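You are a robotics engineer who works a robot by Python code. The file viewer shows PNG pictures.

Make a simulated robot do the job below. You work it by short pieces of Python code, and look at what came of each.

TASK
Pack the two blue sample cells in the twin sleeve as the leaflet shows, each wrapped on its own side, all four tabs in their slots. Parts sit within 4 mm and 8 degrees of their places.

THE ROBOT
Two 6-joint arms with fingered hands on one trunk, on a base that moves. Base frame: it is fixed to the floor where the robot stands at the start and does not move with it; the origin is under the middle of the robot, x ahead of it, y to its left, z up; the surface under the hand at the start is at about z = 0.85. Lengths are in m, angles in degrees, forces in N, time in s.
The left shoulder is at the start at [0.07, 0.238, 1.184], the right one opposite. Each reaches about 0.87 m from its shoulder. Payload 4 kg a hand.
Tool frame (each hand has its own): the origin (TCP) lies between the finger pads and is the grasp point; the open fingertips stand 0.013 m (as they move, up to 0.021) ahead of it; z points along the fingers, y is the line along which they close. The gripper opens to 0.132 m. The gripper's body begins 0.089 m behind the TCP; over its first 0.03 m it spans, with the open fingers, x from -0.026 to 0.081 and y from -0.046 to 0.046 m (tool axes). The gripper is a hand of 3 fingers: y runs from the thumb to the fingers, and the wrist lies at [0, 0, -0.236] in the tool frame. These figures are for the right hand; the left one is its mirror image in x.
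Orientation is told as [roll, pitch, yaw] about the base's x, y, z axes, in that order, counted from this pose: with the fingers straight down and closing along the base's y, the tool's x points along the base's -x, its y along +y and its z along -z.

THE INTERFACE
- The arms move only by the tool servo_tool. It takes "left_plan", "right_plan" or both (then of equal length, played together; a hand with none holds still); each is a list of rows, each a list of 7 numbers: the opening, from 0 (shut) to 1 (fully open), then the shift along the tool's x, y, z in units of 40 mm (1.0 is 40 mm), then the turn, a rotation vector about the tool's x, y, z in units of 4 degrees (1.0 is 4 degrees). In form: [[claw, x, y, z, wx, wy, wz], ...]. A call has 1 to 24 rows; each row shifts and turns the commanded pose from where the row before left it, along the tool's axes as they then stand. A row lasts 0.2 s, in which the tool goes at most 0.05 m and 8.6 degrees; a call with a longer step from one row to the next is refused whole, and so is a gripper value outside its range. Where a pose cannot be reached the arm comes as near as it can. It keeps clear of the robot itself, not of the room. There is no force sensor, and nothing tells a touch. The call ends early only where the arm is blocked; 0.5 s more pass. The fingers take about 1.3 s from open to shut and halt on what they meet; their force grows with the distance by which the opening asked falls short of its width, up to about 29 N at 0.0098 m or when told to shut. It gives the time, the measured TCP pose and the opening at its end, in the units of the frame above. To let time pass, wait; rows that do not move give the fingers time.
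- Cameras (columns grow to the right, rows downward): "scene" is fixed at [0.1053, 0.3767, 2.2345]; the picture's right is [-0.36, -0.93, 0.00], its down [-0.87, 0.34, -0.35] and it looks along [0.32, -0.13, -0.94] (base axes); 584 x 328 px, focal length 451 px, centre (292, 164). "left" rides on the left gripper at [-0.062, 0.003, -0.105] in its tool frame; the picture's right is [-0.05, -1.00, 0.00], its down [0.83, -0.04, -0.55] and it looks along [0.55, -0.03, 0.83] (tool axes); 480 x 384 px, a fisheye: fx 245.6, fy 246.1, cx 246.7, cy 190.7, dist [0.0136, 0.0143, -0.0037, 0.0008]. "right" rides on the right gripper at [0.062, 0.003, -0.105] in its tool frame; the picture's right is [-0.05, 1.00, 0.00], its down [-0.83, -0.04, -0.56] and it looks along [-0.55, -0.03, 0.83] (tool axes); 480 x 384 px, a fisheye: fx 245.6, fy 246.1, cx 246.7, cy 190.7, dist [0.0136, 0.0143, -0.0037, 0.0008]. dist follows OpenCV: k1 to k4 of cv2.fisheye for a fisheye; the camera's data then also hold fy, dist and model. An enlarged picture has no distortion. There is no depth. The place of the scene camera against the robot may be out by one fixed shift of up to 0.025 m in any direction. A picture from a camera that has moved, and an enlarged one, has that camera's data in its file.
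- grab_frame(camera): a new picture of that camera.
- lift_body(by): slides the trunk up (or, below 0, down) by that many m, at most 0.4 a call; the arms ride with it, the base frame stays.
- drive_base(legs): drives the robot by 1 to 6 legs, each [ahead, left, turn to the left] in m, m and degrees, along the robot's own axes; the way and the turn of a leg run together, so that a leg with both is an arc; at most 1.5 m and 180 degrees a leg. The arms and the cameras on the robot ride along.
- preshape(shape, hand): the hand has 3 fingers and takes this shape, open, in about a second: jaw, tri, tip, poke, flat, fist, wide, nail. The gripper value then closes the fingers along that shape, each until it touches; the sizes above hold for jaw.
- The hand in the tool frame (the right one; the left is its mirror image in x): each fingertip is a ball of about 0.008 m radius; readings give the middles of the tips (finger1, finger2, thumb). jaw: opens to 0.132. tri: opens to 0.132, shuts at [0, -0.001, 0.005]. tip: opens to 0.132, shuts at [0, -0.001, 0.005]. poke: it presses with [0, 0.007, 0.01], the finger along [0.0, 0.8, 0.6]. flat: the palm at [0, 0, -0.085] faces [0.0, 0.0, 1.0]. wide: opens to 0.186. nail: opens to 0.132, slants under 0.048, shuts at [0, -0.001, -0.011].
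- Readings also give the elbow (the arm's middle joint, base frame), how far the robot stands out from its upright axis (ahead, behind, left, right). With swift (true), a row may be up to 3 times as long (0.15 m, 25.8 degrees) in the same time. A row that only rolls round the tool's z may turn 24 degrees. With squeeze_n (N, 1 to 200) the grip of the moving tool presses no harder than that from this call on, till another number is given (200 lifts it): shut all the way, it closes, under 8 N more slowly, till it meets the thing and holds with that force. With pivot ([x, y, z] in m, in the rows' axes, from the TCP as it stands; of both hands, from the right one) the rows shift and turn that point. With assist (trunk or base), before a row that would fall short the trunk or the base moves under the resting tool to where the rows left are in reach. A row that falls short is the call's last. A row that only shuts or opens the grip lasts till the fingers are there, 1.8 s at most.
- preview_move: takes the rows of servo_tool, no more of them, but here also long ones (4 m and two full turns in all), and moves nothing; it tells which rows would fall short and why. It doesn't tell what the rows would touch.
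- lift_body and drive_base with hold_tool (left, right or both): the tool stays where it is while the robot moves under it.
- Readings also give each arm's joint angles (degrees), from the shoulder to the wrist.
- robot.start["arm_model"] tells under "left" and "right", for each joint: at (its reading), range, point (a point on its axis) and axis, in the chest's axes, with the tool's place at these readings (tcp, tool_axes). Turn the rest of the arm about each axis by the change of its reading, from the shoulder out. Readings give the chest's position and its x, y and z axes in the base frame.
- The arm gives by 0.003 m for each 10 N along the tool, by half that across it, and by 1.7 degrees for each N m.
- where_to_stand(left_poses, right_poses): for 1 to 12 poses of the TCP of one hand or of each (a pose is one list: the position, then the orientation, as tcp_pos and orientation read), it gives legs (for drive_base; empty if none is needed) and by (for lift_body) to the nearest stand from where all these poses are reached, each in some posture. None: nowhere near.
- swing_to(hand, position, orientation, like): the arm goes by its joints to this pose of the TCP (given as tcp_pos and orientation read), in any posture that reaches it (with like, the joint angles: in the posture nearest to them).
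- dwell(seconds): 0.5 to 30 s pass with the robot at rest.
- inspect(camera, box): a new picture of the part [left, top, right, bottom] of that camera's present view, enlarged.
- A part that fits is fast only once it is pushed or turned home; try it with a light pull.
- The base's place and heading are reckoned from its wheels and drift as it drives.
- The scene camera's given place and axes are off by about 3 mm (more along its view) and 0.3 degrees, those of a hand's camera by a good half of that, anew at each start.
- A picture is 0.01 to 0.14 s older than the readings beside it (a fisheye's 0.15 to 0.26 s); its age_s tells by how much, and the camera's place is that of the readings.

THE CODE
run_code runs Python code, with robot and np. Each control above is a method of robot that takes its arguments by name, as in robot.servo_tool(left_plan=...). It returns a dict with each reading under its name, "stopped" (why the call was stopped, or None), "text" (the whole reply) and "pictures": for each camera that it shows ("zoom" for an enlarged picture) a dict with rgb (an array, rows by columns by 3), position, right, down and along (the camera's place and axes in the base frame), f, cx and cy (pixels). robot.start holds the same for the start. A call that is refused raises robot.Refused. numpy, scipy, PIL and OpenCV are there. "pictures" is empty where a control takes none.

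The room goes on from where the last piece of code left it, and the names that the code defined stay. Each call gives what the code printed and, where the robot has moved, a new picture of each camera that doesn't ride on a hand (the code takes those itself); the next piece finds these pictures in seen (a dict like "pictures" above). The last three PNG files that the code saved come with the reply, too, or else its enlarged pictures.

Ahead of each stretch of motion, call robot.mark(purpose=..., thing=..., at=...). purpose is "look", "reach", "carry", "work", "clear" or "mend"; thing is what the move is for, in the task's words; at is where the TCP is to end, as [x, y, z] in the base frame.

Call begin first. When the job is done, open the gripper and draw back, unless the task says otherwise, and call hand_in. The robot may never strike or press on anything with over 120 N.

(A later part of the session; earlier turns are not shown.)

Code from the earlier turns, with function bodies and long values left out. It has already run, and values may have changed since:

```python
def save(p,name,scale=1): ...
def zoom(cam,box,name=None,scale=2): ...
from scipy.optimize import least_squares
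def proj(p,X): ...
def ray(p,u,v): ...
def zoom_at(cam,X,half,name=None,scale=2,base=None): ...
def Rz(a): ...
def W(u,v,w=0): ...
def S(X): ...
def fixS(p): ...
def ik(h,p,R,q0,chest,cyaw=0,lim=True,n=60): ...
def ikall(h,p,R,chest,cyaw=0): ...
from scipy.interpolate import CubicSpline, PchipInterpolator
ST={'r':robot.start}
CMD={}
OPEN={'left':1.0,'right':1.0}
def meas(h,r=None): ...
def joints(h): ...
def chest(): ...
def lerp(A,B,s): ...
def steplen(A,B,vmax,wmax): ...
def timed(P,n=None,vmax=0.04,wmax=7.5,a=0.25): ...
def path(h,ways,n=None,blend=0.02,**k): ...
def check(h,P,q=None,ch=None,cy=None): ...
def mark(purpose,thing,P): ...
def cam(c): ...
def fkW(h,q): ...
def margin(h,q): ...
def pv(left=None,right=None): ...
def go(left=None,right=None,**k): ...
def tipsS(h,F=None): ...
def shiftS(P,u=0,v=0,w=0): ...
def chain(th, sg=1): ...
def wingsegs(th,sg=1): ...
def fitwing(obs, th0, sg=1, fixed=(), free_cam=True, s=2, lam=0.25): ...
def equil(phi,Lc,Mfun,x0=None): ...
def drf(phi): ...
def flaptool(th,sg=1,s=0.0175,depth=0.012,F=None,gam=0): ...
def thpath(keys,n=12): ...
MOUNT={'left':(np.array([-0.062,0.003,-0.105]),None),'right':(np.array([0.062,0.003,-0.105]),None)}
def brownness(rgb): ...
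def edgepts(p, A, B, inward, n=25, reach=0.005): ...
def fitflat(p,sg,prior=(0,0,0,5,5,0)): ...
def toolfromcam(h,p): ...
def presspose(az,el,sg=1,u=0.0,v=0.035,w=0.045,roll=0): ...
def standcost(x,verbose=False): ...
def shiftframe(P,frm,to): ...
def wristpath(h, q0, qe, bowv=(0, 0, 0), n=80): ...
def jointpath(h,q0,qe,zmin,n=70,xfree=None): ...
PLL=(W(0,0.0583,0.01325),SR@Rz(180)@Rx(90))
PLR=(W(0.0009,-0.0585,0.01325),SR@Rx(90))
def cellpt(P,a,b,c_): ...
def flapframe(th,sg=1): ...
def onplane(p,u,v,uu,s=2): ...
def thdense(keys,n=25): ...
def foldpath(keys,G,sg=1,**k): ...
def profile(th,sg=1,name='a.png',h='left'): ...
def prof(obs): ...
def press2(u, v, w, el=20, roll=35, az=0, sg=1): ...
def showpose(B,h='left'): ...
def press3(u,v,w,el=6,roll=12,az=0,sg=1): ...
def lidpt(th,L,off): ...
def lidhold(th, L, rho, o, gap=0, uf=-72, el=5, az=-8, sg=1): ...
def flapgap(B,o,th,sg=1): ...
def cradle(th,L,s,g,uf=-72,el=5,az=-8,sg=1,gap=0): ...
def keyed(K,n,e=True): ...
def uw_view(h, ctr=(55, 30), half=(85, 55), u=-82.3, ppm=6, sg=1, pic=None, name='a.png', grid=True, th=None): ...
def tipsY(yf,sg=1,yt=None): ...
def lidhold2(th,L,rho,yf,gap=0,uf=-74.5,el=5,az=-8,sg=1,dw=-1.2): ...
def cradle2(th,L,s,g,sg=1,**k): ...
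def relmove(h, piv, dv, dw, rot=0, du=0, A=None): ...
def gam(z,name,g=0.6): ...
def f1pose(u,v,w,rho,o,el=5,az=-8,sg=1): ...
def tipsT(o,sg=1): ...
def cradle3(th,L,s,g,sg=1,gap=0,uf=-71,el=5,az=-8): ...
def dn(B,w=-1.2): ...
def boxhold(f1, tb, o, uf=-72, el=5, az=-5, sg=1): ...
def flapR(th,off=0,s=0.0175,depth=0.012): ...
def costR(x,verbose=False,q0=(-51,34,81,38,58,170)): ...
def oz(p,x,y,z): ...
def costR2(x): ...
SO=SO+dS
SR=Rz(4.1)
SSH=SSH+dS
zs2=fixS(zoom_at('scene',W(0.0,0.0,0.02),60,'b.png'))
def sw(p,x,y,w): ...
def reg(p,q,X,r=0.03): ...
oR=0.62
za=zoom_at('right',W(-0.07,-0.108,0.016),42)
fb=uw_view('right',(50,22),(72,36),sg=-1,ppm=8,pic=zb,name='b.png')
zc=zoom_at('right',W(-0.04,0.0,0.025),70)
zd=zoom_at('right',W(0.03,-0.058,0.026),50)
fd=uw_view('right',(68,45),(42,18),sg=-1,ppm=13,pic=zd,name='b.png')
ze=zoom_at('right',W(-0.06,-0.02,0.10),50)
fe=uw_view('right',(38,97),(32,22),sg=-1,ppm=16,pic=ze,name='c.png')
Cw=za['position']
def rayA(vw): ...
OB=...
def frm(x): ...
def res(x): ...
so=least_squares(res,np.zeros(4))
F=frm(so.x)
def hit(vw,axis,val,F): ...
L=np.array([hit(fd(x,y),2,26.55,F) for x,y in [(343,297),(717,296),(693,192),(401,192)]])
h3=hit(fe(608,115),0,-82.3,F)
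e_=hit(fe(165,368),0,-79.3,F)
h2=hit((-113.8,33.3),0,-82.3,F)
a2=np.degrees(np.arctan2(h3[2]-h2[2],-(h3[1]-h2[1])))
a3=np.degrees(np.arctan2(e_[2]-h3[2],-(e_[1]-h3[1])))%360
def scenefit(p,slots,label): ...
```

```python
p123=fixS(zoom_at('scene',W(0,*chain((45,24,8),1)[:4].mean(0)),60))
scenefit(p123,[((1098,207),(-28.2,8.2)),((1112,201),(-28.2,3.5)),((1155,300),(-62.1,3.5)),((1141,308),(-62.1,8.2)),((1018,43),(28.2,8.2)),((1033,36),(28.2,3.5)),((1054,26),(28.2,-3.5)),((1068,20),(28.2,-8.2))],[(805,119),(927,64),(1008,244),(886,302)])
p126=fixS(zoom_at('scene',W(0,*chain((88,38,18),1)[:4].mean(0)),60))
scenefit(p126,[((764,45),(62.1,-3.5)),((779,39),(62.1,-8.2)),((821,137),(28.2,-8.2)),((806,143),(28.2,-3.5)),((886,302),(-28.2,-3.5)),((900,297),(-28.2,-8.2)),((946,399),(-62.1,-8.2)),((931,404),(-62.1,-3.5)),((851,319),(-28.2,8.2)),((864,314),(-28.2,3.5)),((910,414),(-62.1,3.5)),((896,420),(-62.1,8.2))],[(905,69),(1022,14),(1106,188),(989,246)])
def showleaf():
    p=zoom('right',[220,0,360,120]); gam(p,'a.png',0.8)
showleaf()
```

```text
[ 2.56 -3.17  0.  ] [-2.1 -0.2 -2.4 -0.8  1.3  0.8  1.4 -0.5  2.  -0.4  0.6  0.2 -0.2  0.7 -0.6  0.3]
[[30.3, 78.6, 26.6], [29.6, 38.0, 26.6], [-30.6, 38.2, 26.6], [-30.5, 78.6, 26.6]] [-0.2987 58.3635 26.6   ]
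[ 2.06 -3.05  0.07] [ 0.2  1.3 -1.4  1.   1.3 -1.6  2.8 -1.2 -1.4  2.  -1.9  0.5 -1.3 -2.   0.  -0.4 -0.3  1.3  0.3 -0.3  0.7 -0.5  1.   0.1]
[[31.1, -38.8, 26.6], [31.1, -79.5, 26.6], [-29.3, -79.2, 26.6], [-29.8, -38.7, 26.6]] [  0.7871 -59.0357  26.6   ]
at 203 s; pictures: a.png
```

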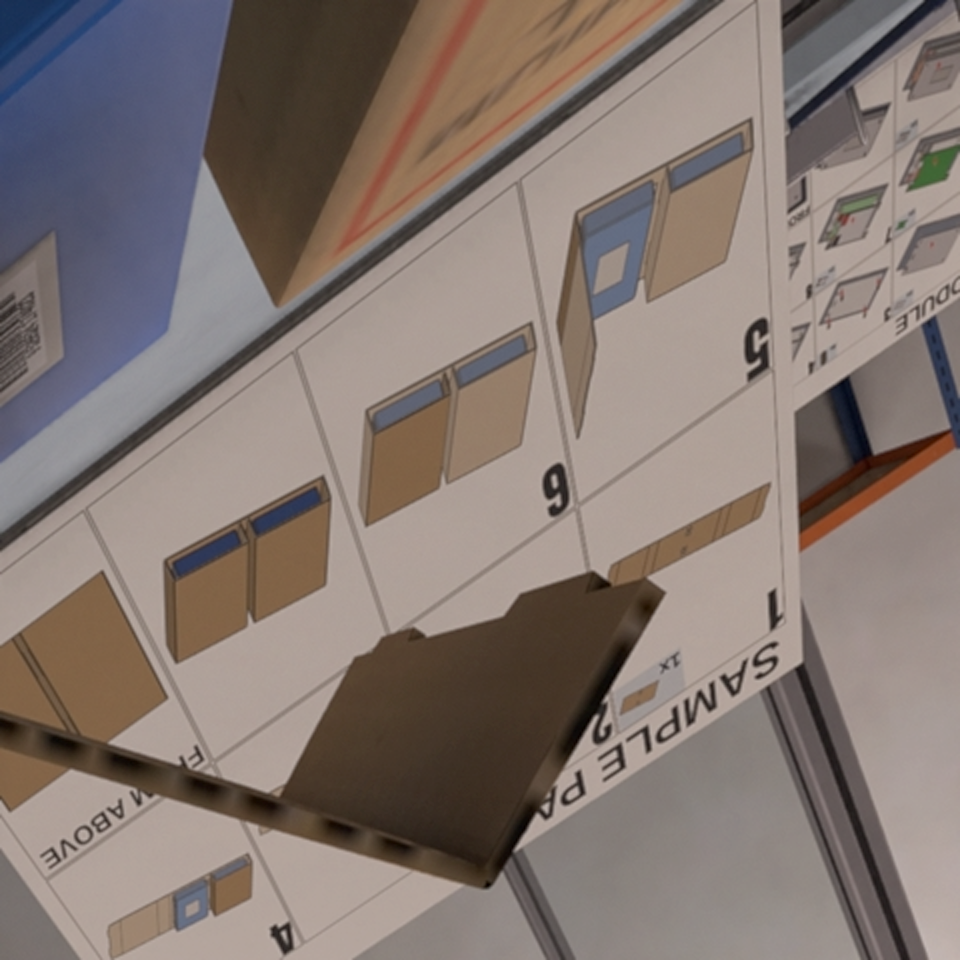

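```python
SO=SO+SR@np.array([-0.0002,-0.0028,0]); SR=Rz(4.1+0.85)
def thumbpose(u,v,w,rho,o,el=8,az=-8,sg=-1):
    R=press2(0,0,0,el,rho,az,sg)[1]; return W(u/1000,sg*v/1000,w/1000)-R@tipsT(o,sg)[2],R
B1=thumbpose(-101,66,47,19,oR,el=6); B2=thumbpose(-70,62,42,18,oR,el=6); B3=thumbpose(-20,61,38.5,18,oR,el=6)
P=path('right',[B1,B2,B3],blend=0.014,vmax=0.018,wmax=6)
for B in P: print(np.round([S(B[0]+B[1]@t)*1000 for t in tipsT(oR,-1)]).tolist(),np.round(S(B[0]+B[1]@MOUNT['right'][0])*1000))
Q=check('right',P); print(np.round(Q[:,3:6]).astype(int).tolist())
if pv(right=P):
    mark('mend','right sample cell, 3 mm out of place',P[-1]); r=go(right=P)
    print(ST['r']['right_fingertips']); print(tipsS('right'))
    pr0=cam('right'); save(pr0,'b.png',2); f=uw_view('right',(50,25),(75,35),sg=-1,ppm=7,pic=pr0)
    zs0=fixS(zoom_at('scene',W(0.0,0.0,0.02),50,'c.png'))
```

```text
[[-114.0, -38.0, 129.0], [-111.0, -50.0, 150.0], [-107.0, -130.0, 91.0]] [-227.  -68.   73.]
[[-114.0, -31.0, 122.0], [-111.0, -42.0, 143.0], [-107.0, -123.0, 86.0]] [-226.  -62.   67.]
[[-113.0, -17.0, 110.0], [-110.0, -27.0, 132.0], [-105.0, -110.0, 78.0]] [-226.  -51.   56.]
[[-113.0, -3.0, 97.0], [-109.0, -12.0, 119.0], [-104.0, -97.0, 68.0]] [-225.  -39.   44.]
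[[-112.0, 12.0, 84.0], [-109.0, 3.0, 106.0], [-103.0, -83.0, 59.0]] [-224.  -27.   32.]
[[-110.0, 26.0, 71.0], [-106.0, 18.0, 94.0], [-99.0, -70.0, 50.0]] [-221.  -16.   20.]
[[-95.0, 33.0, 64.0], [-91.0, 26.0, 86.0], [-84.0, -64.0, 44.0]] [-206.  -11.   14.]
[[-77.0, 35.0, 61.0], [-74.0, 27.0, 84.0], [-66.0, -62.0, 42.0]] [-188.   -9.   11.]
[[-59.0, 35.0, 59.0], [-56.0, 28.0, 82.0], [-48.0, -62.0, 40.0]] [-170.   -9.    9.]
[[-42.0, 35.0, 58.0], [-39.0, 28.0, 81.0], [-32.0, -61.0, 39.0]] [-153.   -9.    8.]
[[-33.0, 36.0, 57.0], [-30.0, 29.0, 80.0], [-22.0, -61.0, 39.0]] [-144.   -8.    8.]
[[-31.0, 36.0, 57.0], [-27.0, 29.0, 80.0], [-20.0, -61.0, 38.0]] [-141.   -8.    7.]
right n 12 min margin 10 at 0 [ -46.   23.  122.   78.   20. -119.] end [ -24.    4.  102.   48.    7. -116.] max dq 12.0 err 0.0000
[[78, 20, -119], [74, 18, -119], [67, 15, -117], [56, 13, -112], [44, 12, -106], [32, 11, -100], [31, 10, -100], [35, 9, -104], [40, 8, -109], [45, 8, -113], [47, 7, -115], [48, 7, -116]]
right every row is in reach
t 205.3 stopped: None chest [-0.2667, 0.4281, 1.3281]
  right [0.2922 0.313  0.908 ] [71.5, -70.9, -59.5] w 0.0803 err mm [-3.1  0.6  0.9] deg [ 0.2  0.  -0. ] q [ -25.    4.  103.   48.    8. -115.]
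[[0.0124, 0.0475, 0.0051], [-0.0117, 0.0484, 0.0049], [0.0004, -0.0493, 0.0031]]
[[-33.4057  35.3801  57.4928]
 [-30.2917  29.0884  80.5661]
 [-23.9808 -59.9483  39.0019]]
at 205 s; pictures: scene, b.png, a.png, c.png
```

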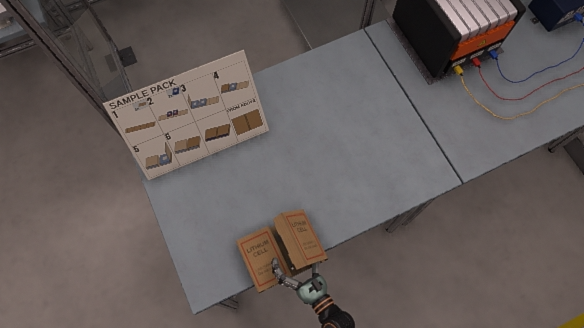

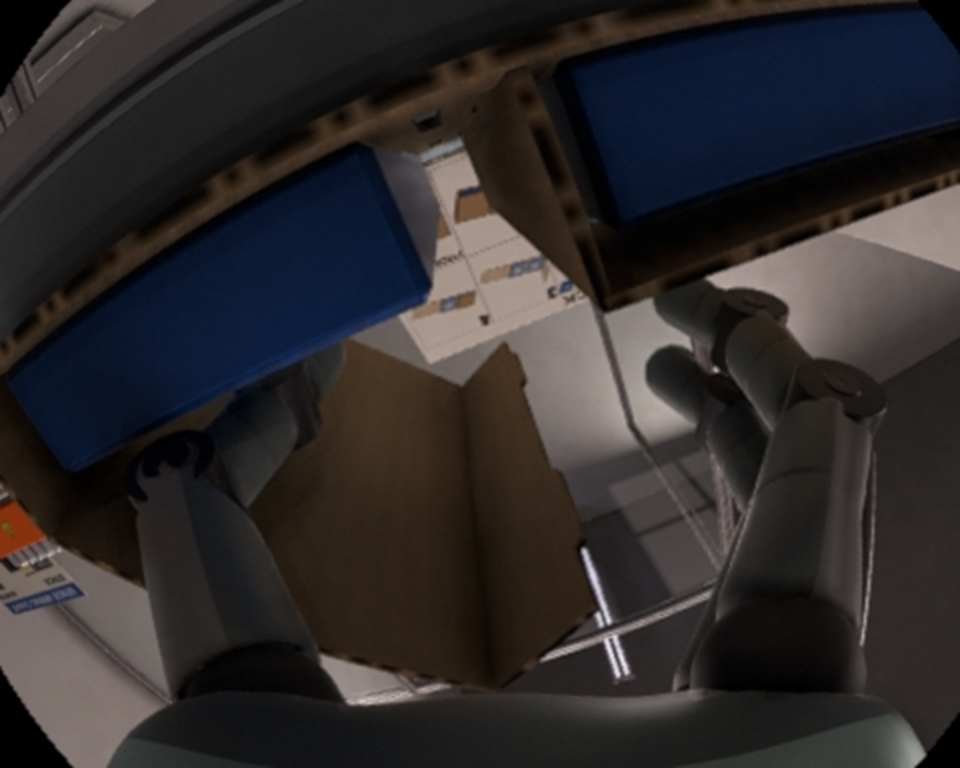

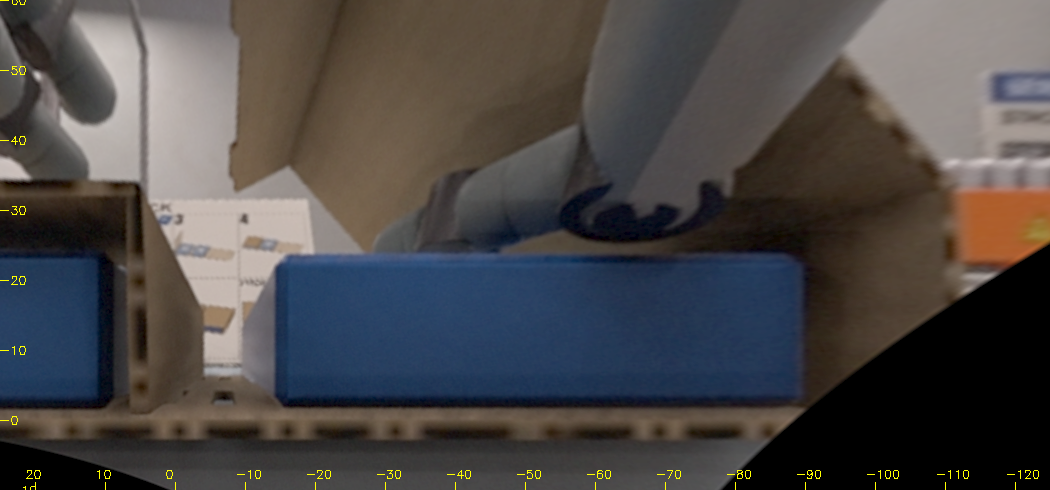

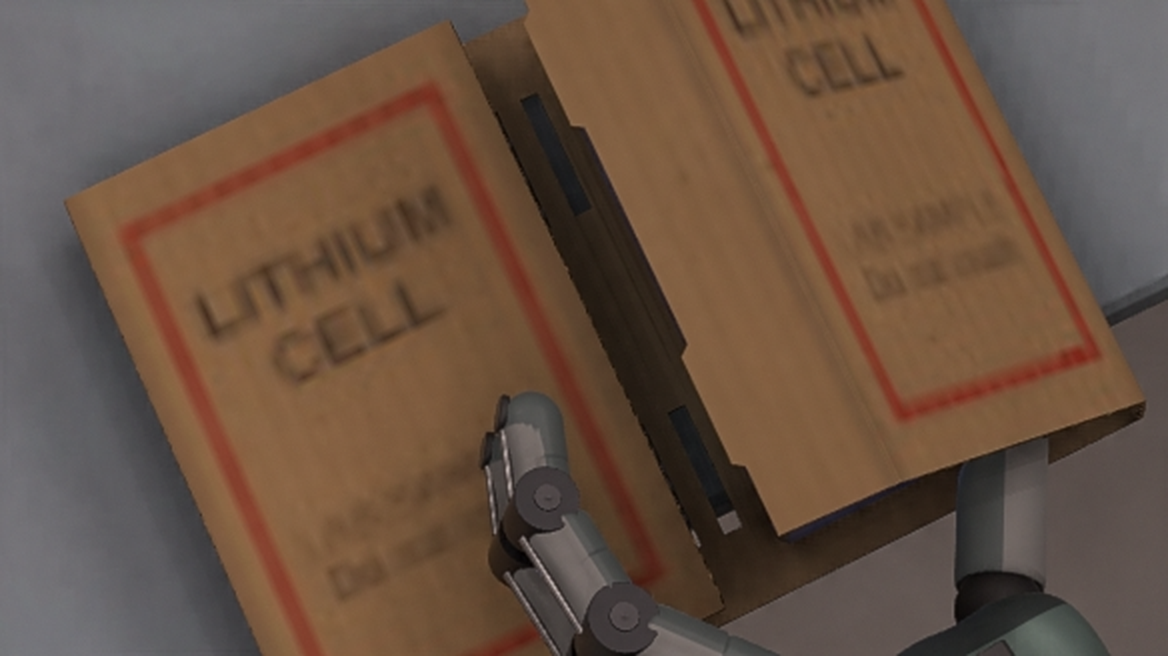

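```python
B4=thumbpose(-20,61,30.3,17.5,oR,el=8); B5=shiftS(B4,-4.5,3,0); A=CMD['right']
P=[lerp(A,B4,s) for s in (0.35,0.7,0.9,1.0)]+[lerp(B4,B5,s) for s in (0.3,0.65,1.0)]
check('right',P)
if pv(right=P):
    mark('mend','right sample cell, 3 mm out of place',P[-1]); r=go(right=P)
    print(ST['r']['right_fingertips']); print(tipsS('right'))
    pr1=cam('right'); f=uw_view('right',(50,25),(75,35),sg=-1,ppm=7,pic=pr1); print(S(pr1['position'])*1000)
    zs1=fixS(zoom_at('scene',W(0.0,0.0,0.02),50,'c.png')); print(reg(zs0,zs1,(0.04,0.065,0.035),0.03))
```

```text
right n 7 min margin 13 at 6 [ -24.    3.  103.   58.    6. -126.] end [ -24.    3.  103.   58.    6. -126.] max dq 5.0 err 0.0000
right every row is in reach
t 207.0 stopped: None chest [-0.2671, 0.4282, 1.3281]
  right [0.2913 0.315  0.9033] [65.8, -71.6, -54.0] w 0.0812 err mm [ 0.3 -0.2  4.7] deg [-0.5 -0.7  0. ] q [ -25.    4.  104.   57.    6. -125.]
[[0.0124, 0.0475, 0.0051], [-0.0117, 0.0484, 0.0049], [0.0004, -0.0493, 0.0031]]
[[-34.1756  37.496   51.5498]
 [-30.5341  31.809   74.7027]
 [-24.9689 -58.2654  35.3254]]
[-145.2413   -5.7821    5.4   ]
(array([ 0.  , -0.02]), -0.03, 0.995)
at 207 s; pictures: scene, a.png, c.png
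```

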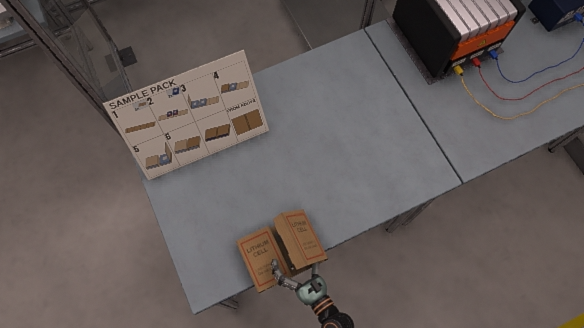

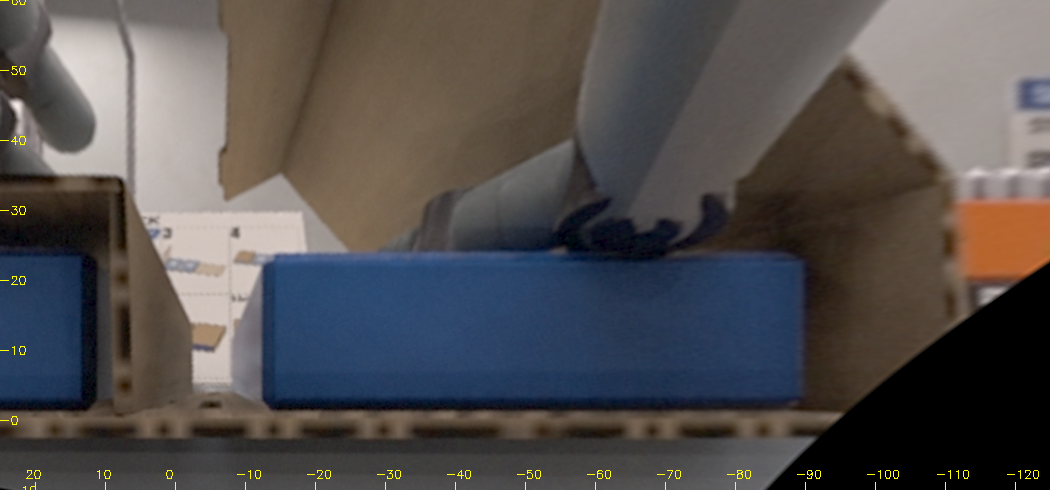

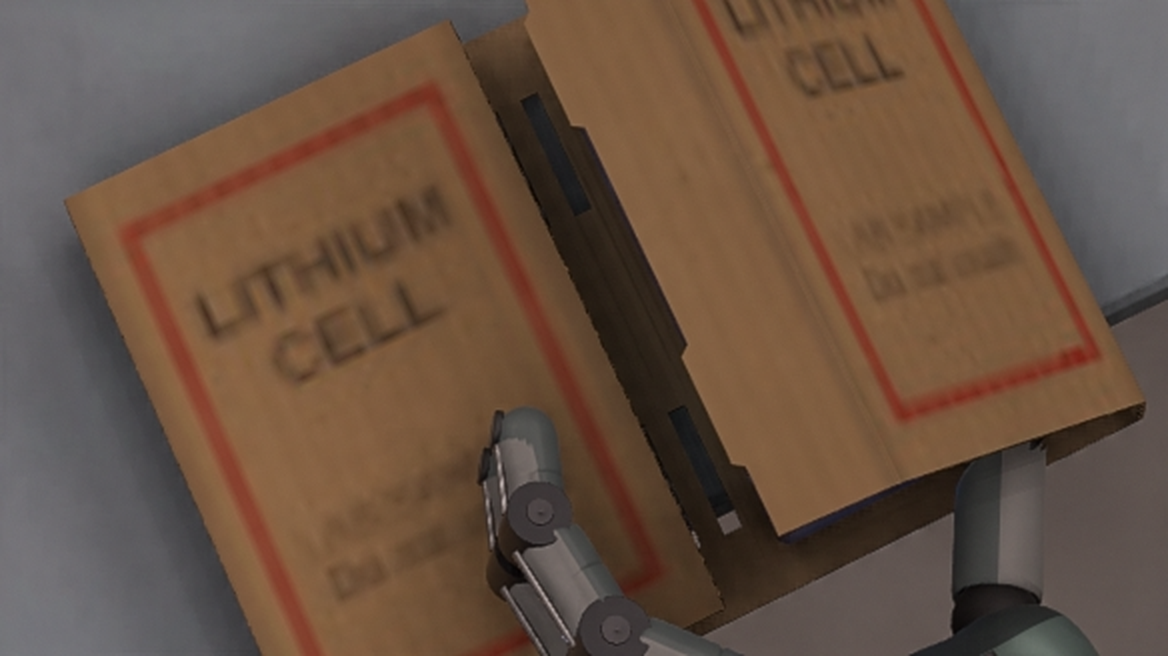

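```python
A=CMD['right']; B6=thumbpose(-32,59,37,17,oR,el=8); B7=thumbpose(-46,61,36,16.5,oR,el=9); B8=thumbpose(-46,61,30.3,16.5,oR,el=9); B9=shiftS(B8,-4.5,2.5,0)
P=[lerp(A,B6,0.6),B6,lerp(B6,B7,0.7),B7,lerp(B7,B8,0.6),B8]+[lerp(B8,B9,s) for s in (0.3,0.65,1.0)]
P[0]=shiftS(A,-0.5,0,4.5)
check('right',P)
if pv(right=P):
    r=go(right=P)
    print(ST['r']['right_fingertips']); print(tipsS('right'))
    pr2=cam('right'); f=uw_view('right',(50,25),(75,35),sg=-1,ppm=7,pic=pr2); print(S(pr2['position'])*1000)
    zs2=fixS(zoom_at('scene',W(0.0,0.0,0.02),50,'c.png')); print(reg(zs0,zs2,(0.04,0.065,0.035),0.03))
```

```text
right n 9 min margin 12 at 8 [ -29.    3.  106.   57.    6. -127.] end [ -29.    3.  106.   57.    6. -127.] max dq 5.0 err 0.0000
right every row is in reach
t 209.2 stopped: None chest [-0.2672, 0.4281, 1.3281]
  right [0.2645 0.3127 0.9013] [60.9, -72.1, -49.0] w 0.0813 err mm [-0.7 -0.   3.5] deg [-0.6 -0.6  0.3] q [ -30.    3.  107.   56.    6. -127.]
[[0.0124, 0.0475, 0.0051], [-0.0117, 0.0484, 0.0049], [0.0004, -0.0493, 0.0031]]
[[-61.3572  37.5229  48.4945]
 [-57.2804  32.3687  71.6995]
 [-51.8406 -58.5177  34.216 ]]
[-173.5644   -7.1433    7.3   ]
(array([0.03, 0.  ]), 0.01, 0.996)
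at 209 s; pictures: scene, a.png, c.png
```

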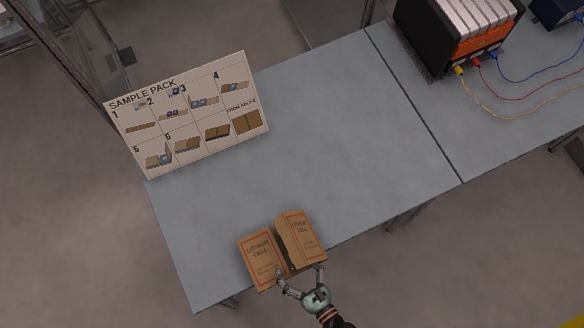

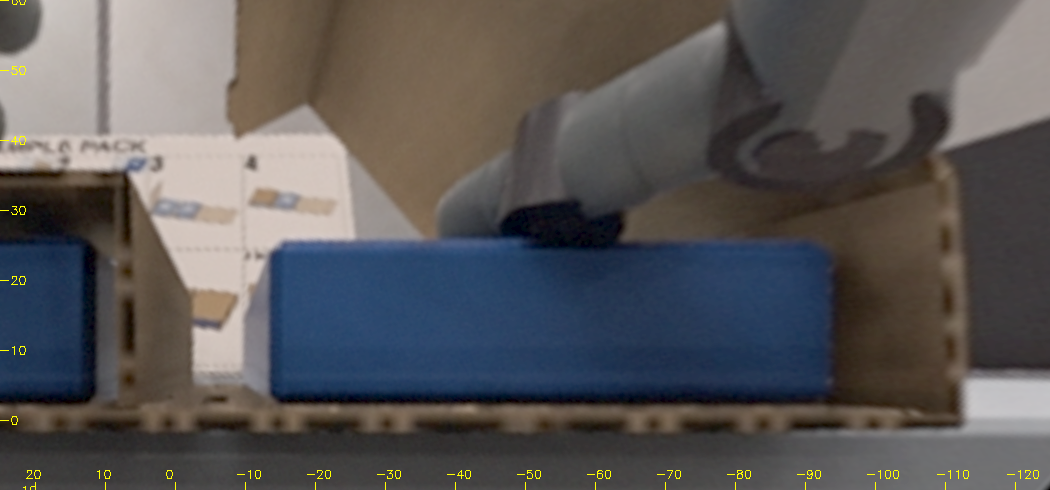

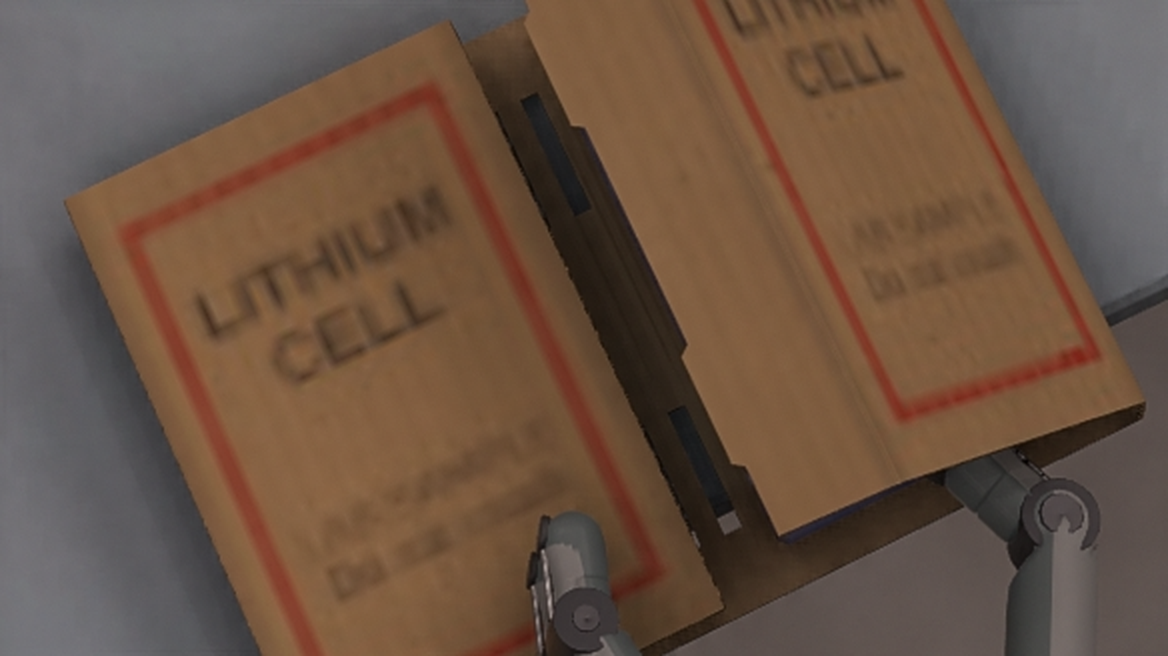

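```python
A=CMD['right']; P=[shiftS(A,-4*s,2*s,-0.3*s) for s in (0.35,0.7,1.0)]
r=go(right=P)
print(ST['r']['right_fingertips']); print(tipsS('right'))
pr3=cam('right'); f=uw_view('right',(50,25),(75,35),sg=-1,ppm=7,pic=pr3); print(S(pr3['position'])*1000)
zs3=fixS(zoom_at('scene',W(0.0,0.0,0.02),50,'c.png')); print(reg(zs0,zs3,(0.04,0.065,0.035),0.03))
```

```text
t 210.1 stopped: None chest [-0.2672, 0.4282, 1.3281]
  right [0.2605 0.3144 0.902 ] [61.2, -72.2, -49.3] w 0.0813 err mm [-0.5  0.   4.5] deg [-0.6 -0.7  0.2] q [ -30.    2.  107.   52.    6. -123.]
[[0.0124, 0.0475, 0.0051], [-0.0117, 0.0484, 0.0049], [0.0004, -0.0493, 0.0031]]
[[-65.1836  39.5623  49.167 ]
 [-61.162   34.418   72.3838]
 [-55.6581 -56.4875  34.956 ]]
[-177.4412   -6.7071    7.5   ]
(array([ 0.03, -0.01]), -0.07, 0.994)
at 210 s; pictures: scene, a.png, c.png
```

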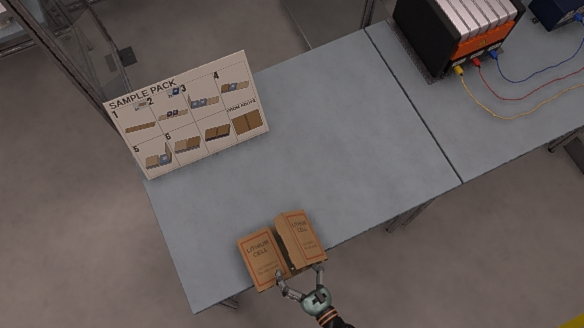

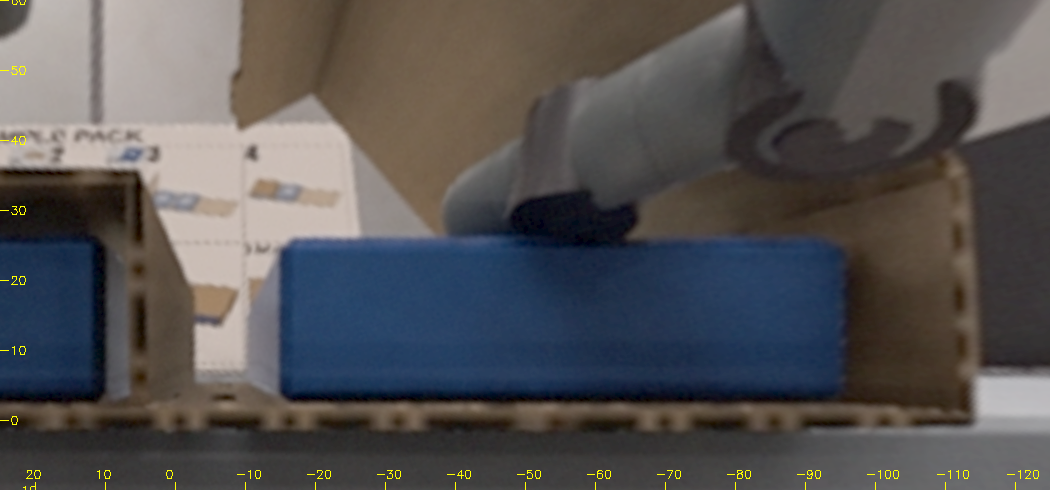

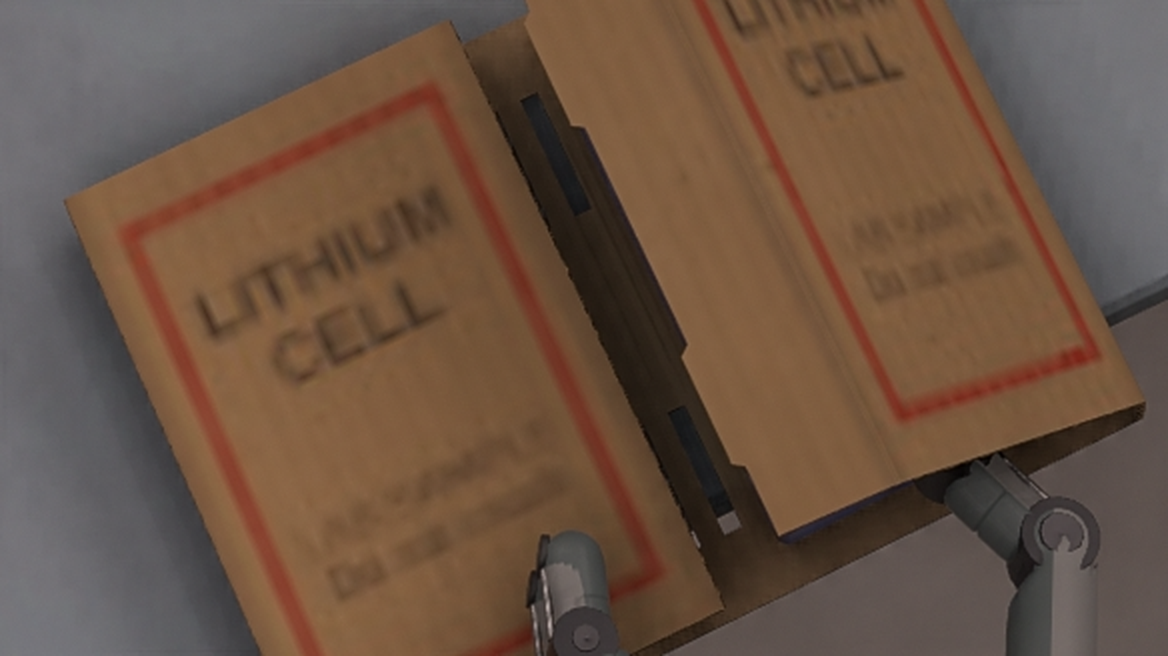

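```python
def fpose(u,v,w,el,rho=0,az=0,o=0):
    # right hand; (u,v,w) mm = the tip of the finger on the camera's side, v as in the sleeve frame
    R=press2(0,0,0,el,rho,az,-1)[1]; return W(u/1000,v/1000,w/1000)-R@tipsT(o,-1)[0],R
FP=[fpose(110,-150,45,100),fpose(100,-95,16,102),fpose(80,-93,16,102)]
HP=[boxhold((-20,105),(122,24),0.95,el=45,sg=-1),boxhold((-3,50),(120,24),0.8,el=45,sg=-1),thumbpose(-60,60,43,10,0.6,el=45,az=0)]
HH=[boxhold((-3,50),(120,24),0.8,el=5,sg=-1),thumbpose(-60,60,43,10,0.6,el=5)]
PP=[fpose(-92,50,22,70,0,6,0.7),fpose(50,50,22,70,0,6,0.7)]
c,cy=chest()
for d in (0,0.05,0.09,0.13):
  for dz in (0,-0.08):
    cc=c+Rz(cy)@np.array([d,0,dz]); out=[]
    for grp,q0 in ((FP,[20,10,60,0,-80,-70]),(HP,[-20,0,110,0,-40,-70]),(HH,[-30,0,110,30,15,-100]),(PP,[0,0,110,0,-70,-70])):
        o=[]
        for B in grp:
            q,e=ik('right',*B,q0,cc,cy,lim=False); o.append(round(float(margin('right',q)-e*2000),1))
        out.append((o,np.round(q).astype(int).tolist()))
    print(d,dz,out)
```

```text
0 0 [([-56.7, -39.5, -23.0], [67, 14, 3, 5, -83, -93]), ([6.1, 9.2, 7.8], [-17, -2, 123, -11, -62, -68]), ([17.1, 11.9], [-30, 2, 105, 28, 11, -105]), ([6.9, 12.1], [19, 3, 89, -3, -89, -73])]
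0 -0.08 [([-9.0, -8.5, 8.4], [57, 16, 36, 8, -107, -90]), ([0.5, 3.4, 4.9], [-12, -2, 134, -10, -78, -71]), ([6.9, -12.3], [-34, 4, 122, 120, 7, -197]), ([5.2, 12.9], [24, 4, 97, -2, -102, -74])]
0.05 0 [([11.1, 10.2, 10.4], [41, 17, 50, 13, -105, -88]), ([3.1, 6.3, 7.0], [-27, -2, 130, -11, -59, -68]), ([13.1, 12.1], [-39, 3, 109, 22, 15, -99]), ([6.2, 13.4], [10, 4, 101, -2, -92, -72])]
0.05 -0.08 [([0.7, 1.0, -2.6], [43, 19, 62, 15, -118, -86]), ([-3.0, -0.1, 1.0], [-22, -3, 142, -10, -75, -72]), ([9.8, 9.0], [-43, 4, 126, 74, 7, -151]), ([3.7, 9.0], [16, 5, 109, -1, -106, -73])]
0.09 0 [([6.6, 7.4, 4.8], [31, 20, 66, 18, -110, -85]), ([1.2, 4.3, 4.6], [-35, -2, 135, -11, -55, -67]), ([9.9, 10.5], [-45, 3, 111, 18, 20, -95]), ([5.4, 14.5], [3, 5, 109, -1, -94, -72])]
0.09 -0.08 [([-5.1, -5.1, -7.4], [34, 22, 76, 21, -122, -83]), ([-5.4, -2.4, -1.8], [-31, -4, 147, -10, -72, -72]), ([6.4, 7.4], [-51, 4, 128, 45, 10, -122]), ([0.3, 6.7], [10, 6, 118, 0, -108, -72])]
0.13 0 [([3.1, 3.2, 1.5], [23, 23, 78, 23, -113, -82]), ([-0.2, 2.8, 2.8], [-44, -3, 138, -11, -50, -67]), ([6.9, 7.4], [-51, 3, 112, 15, 24, -92]), ([2.8, 13.6], [-4, 6, 117, -1, -95, -71])]
0.13 -0.08 [([-7.9, -8.7, -10.1], [26, 26, 87, 28, -125, -78]), ([-13.8, -4.3, -4.1], [-42, -5, 152, -10, -66, -72]), ([2.7, 3.7], [-59, 4, 130, 31, 16, -107]), ([-2.8, 5.1], [3, 8, 126, 1, -110, -70])]
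at 210 s; pictures: none, as the robot has not moved
```

```python
import time
save(cam('scene'),'a.png',2)
z=fixS(zoom_at('scene',W(0,0,0.02),50)); save(z,'b.png',2)
save(cam('right'),'c.png',2)
print(np.round(tipsS('right'),1))
```

```text
[[-65.2  39.6  49.2]
 [-61.2  34.4  72.4]
 [-55.7 -56.5  35. ]]
at 210 s; pictures: a.png, b.png, c.png
```

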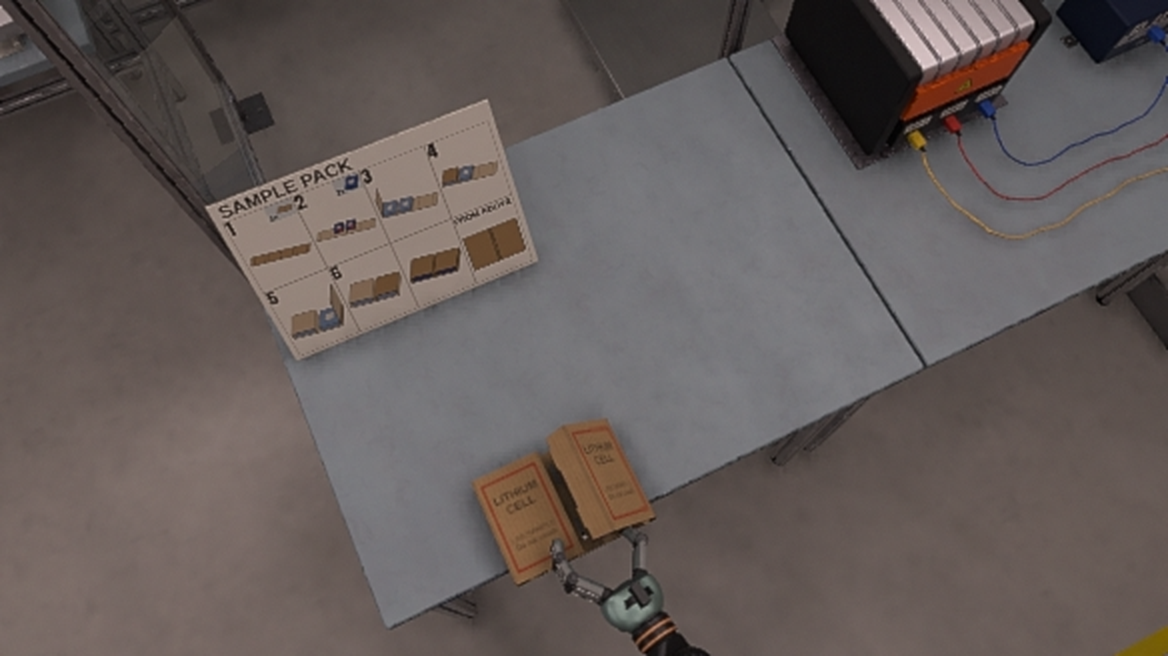

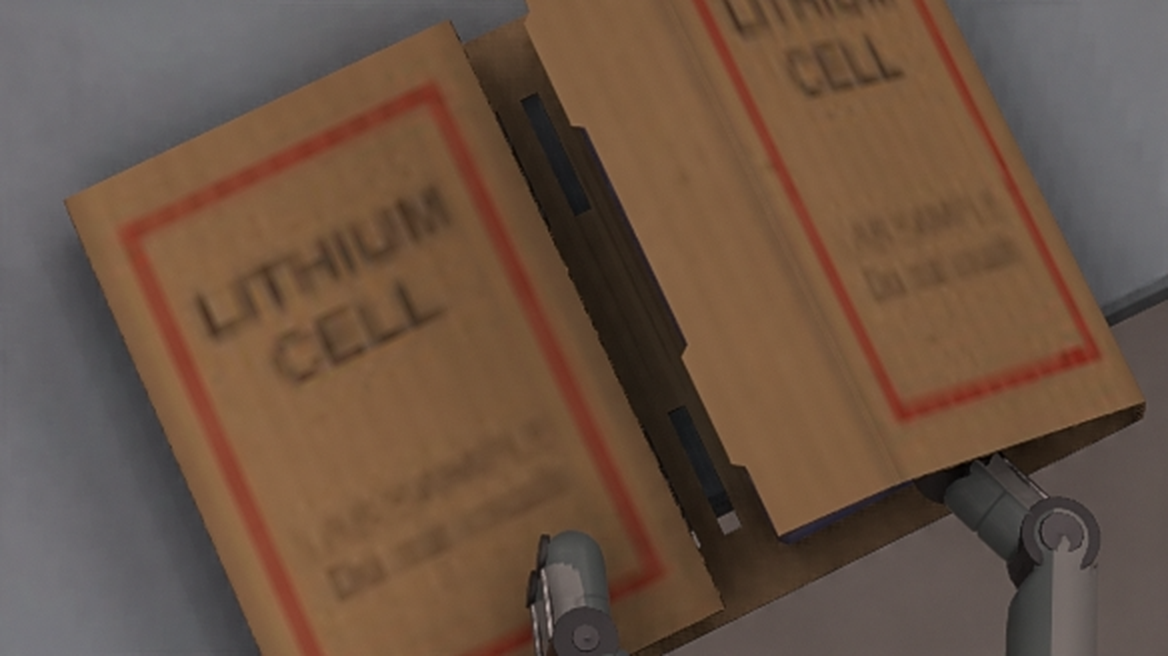

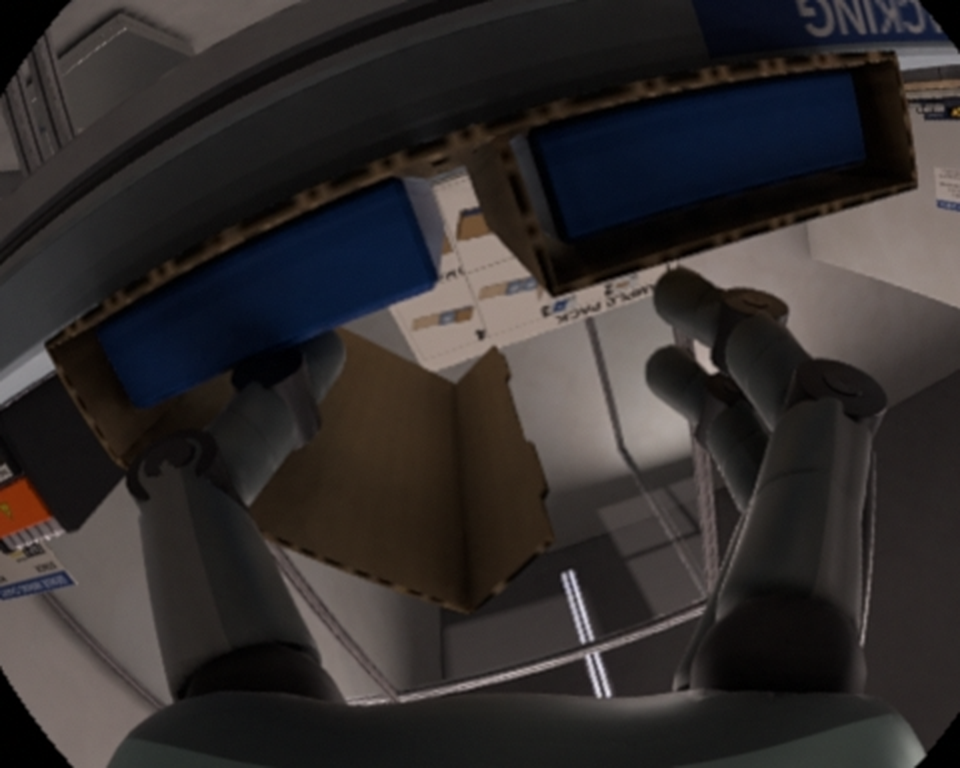

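```python
TH=np.array([93,38.5,76.6])
print('cmd',CMD['right'][0],'meas',meas('right')[0],OPEN, joints('left'))
def handpts(P,o):
    # rough spheres of the right hand in jaw shape: (centre, radius)
    T=tipsT(o,-1); out=[]
    for t,s in zip(T,(1,1,-1)):
        k2=np.array([t[0],s*(0.036+0.030*o+0.004),-0.024]); k1=np.array([t[0],s*(0.040+0.012*o),-0.060]); k0=np.array([t[0],s*0.034,-0.09])
        for a,b,r in ((t,k2,.009),(k2,k1,.011),(k1,k0,.012)):
            out+=[(a+(b-a)*x,r) for x in (0,.33,.66)]
    out+=[(np.array([x,y,z]),.028) for x in (0,) for y in (-.02,.02) for z in (-.115,-.15)]+[(np.array([.062,0,-.11]),.022)]
    return [(S(P[0]+P[1]@c)*1000,r*1000) for c,r in out]
def segd(p,a,b):
    d=b-a; t=np.clip((p-a)@d/(d@d),0,1); return np.linalg.norm(p-a-t*d)
def clear(P,o,th=TH):
    cR=chain(th,-1)*1000; cL=chain([90,90,90],1)*1000; best=(999,)
    for i,(c,r) in enumerate(handpts(P,o)):
        du=max(0,abs(c[0])-82.3)
        for nm,ch in (('R',cR),('L',cL)):
            d=np.hypot(du,min(segd(c[1:],a,b) for a,b in zip(ch[:-1],ch[1:])))-r-1.25
            if d<best[0]: best=(round(d,1),nm,i)
        if c[0]>-55-r and c[2]+2.5-r<best[0]: best=(round(c[2]+2.5-r,1),'table',i)
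    return best
A0=shiftS(meas('right'),w=7); A1=shiftS(A0,u=-50)
c,cy=chest()
q1,e=ik('right',*A1,joints('right'),c,cy); print(np.round(q1),e)
B=fpose(60,-168,55,100)
qB,e=ik('right',*B,[41,17,50,13,-105,-88],c,cy); print(np.round(qB),e,margin('right',qB))
for u,v,w,el in [(-115,-110,50,30),(-100,-160,55,50),(-40,-185,55,70),(20,-175,55,90)]:
    P=fpose(u,v,w,el); print(u,v,[ (np.round(q).tolist(),round(m)) for q,m in ikall('right',*P,c,cy)],clear(P,0.2))
```

```text
cmd [0.261  0.3144 0.8975] meas [0.2605 0.3144 0.902 ] {'left': 0.85, 'right': 0.62} [ -55.     9.6  112.6   20.9   27.6 -104.9]
[ -38.   -0.  112.   29.    8. -103.] 1.7387432710158396e-05
[  48.   23.   42.   14. -103.  -95.] 1.2687981572710998e-05 11.968271500097288
-115 -110 [([-43.0, 32.0, 128.0, -27.0, -37.0, -30.0], 16), ([-43.0, 32.0, 128.0, 153.0, 37.0, 150.0], 11)] (np.float64(14.9), 'R', 9)
-100 -160 [([-43.0, 75.0, 129.0, 7.0, -49.0, -11.0], 15)] (np.float64(35.5), 'R', 0)
-40 -185 [([-7.0, 52.0, 109.0, 43.0, -77.0, -62.0], 35), ([-7.0, 52.0, 109.0, -137.0, 77.0, 118.0], 27)] (np.float64(47.2), 'R', 3)
20 -175 [([27.0, 30.0, 76.0, 28.0, -105.0, -85.0], 10), ([27.0, 30.0, 76.0, -152.0, 105.0, 95.0], 10), ([-70.0, 150.0, 76.0, -19.0, 33.0, 89.0], -4), ([-70.0, 150.0, 76.0, 161.0, -33.0, -91.0], -4)] (np.float64(40.9), 'R', 12)
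at 210 s; pictures: none, as the robot has not moved
```

```python
def qsol(P,q0): 
    q,e=ik('right',*P,q0,c,cy,lim=False); return q
qa=qsol(A0,joints('right')); qb=qsol(shiftS(A0,u=-25),qa); q1=qsol(shiftS(A0,u=-48,v=-5),qb)
K=[qa,qb,q1]
for (u,v,w,el,rho),q0 in [((-112,-85,55,30,8),[-43,20,120,10,-25,-70]),((-85,-165,55,58,0),[-25,55,120,30,-60,-40]),((-15,-180,55,80,0),[5,45,100,40,-85,-70])]:
    P=fpose(u,v,w,el,rho); q=qsol(P,q0); K.append(q); print(np.round(q),clear(P,0.2))
K.append(qB); K=np.array(K); print(np.round(K))
Pk=[fkW('right',q) for q in K]
t=np.r_[0,np.cumsum([steplen(a,b,0.04,7.5) for a,b in zip(Pk[:-1],Pk[1:])])]
f=PchipInterpolator(t/t[-1],K,axis=0); D=[fkW('right',q) for q in f(np.linspace(0,1,200))]
# take out the small offset between model and readings
print(D[0][0]-A0[0],D[-1][0]-B[0])
PP=timed([CMD['right']]+D,20)
oo=np.interp(np.arange(20),[0,3,10,19],[0.62,0.62,0,0])
for P,o in zip(PP,oo): print(np.round(S(P[0])*1000),round(o,2),clear(P,o))
Q=check('right',PP); print(np.round(Q)); pv(right=PP)
```

```text
[-40.  23. 129. -23. -37. -34.] (np.float64(6.8), 'R', 9)
[-31.  69. 124.  28. -55. -33.] (np.float64(34.1), 'R', 3)
[ 10.  40.  96.  38. -95. -74.] (np.float64(44.3), 'R', 3)
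[[ -30.    2.  108.   61.    6. -133.]
 [ -34.    1.  111.   44.    7. -116.]
 [ -38.    1.  112.   34.    8. -106.]
 [ -40.   23.  129.  -23.  -37.  -34.]
 [ -31.   69.  124.   28.  -55.  -33.]
 [  10.   40.   96.   38.  -95.  -74.]
 [  48.   23.   42.   14. -103.  -95.]]
[-0.  0. -0.] [-0.  0.  0.]
[-63. -10.  48.] 0.62 (np.float64(5.1), 'L', 0)
[-67.  -9.  56.] 0.62 (np.float64(12.5), 'R', 21)
[-92. -11.  56.] 0.62 (np.float64(14.9), 'L', 0)
[-112.   -7.   67.] 0.62 (np.float64(26.2), 'R', 18)
[-115.   -2.   67.] 0.53 (np.float64(34.4), 'R', 18)
[-116.  -27.   62.] 0.44 (np.float64(24.0), 'R', 9)
[-113.  -70.   65.] 0.35 (np.float64(18.9), 'R', 18)
[-108. -108.   64.] 0.27 (np.float64(5.0), 'R', 9)
[ -96. -127.   59.] 0.18 (np.float64(8.4), 'R', 9)
[ -87. -140.   59.] 0.09 (np.float64(13.7), 'R', 0)
[ -80. -163.   64.] 0.0 (np.float64(32.9), 'R', 3)
[ -67. -199.   66.] 0.0 (np.float64(52.4), 'R', 3)
[ -49. -224.   62.] 0.0 (np.float64(46.0), 'table', 0)
[ -29. -210.   58.] 0.0 (np.float64(43.6), 'table', 0)
[   6. -183.   64.] 0.0 (np.float64(47.6), 'R', 3)
[  51. -174.   65.] 0.0 (np.float64(44.3), 'R', 3)
[  70. -174.   60.] 0.0 (np.float64(40.2), 'R', 12)
[  73. -175.   58.] 0.0 (np.float64(38.2), 'R', 12)
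[  73. -176.   58.] 0.0 (np.float64(37.6), 'R', 12)
[  73. -176.   58.] 0.0 (np.float64(37.5), 'R', 12)
right n 20 min margin 7 at 7 [-40.  28. 129. -21. -40. -34.] end [  48.   23.   42.   14. -103.  -95.] max dq 23.0 err 0.0000
[[ -29.    2.  107.   56.    6. -127.]
 [ -31.    2.  109.   58.    6. -130.]
 [ -35.    1.  111.   42.    7. -115.]
 [ -39.    2.  115.   24.    6.  -95.]
 [ -40.    6.  120.    5.   -6.  -72.]
 [ -40.   12.  125.   -9.  -19.  -53.]
 [ -40.   18.  128.  -20.  -31.  -38.]
 [ -40.   28.  129.  -21.  -40.  -34.]
 [ -39.   44.  128.   -7.  -45.  -33.]
 [ -36.   58.  127.   10.  -48.  -33.]
 [ -33.   68.  125.   25.  -52.  -33.]
 [ -26.   66.  121.   32.  -62.  -37.]
 [ -13.   56.  113.   35.  -77.  -52.]
 [   0.   46.  104.   37.  -89.  -66.]
 [  13.   38.   93.   38.  -96.  -76.]
 [  27.   31.   75.   32. -100.  -85.]
 [  39.   26.   58.   23. -102.  -91.]
 [  45.   24.   48.   18. -103.  -94.]
 [  48.   24.   44.   15. -103.  -95.]
 [  48.   23.   42.   14. -103.  -95.]]
right right hand would fall short: row 5, 6, 7, 8, 9, 10, 11, 12, 13, 14, 15, 16, 17, 18, 19, 20 (row 5: the arm can't take that pose from this posture; short by 0.004 m and 5.0 degrees; another posture of the arm reaches the last pose; with assist the robot looks for a place from which the rows are in reach)
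at 210 s; pictures: scene
```

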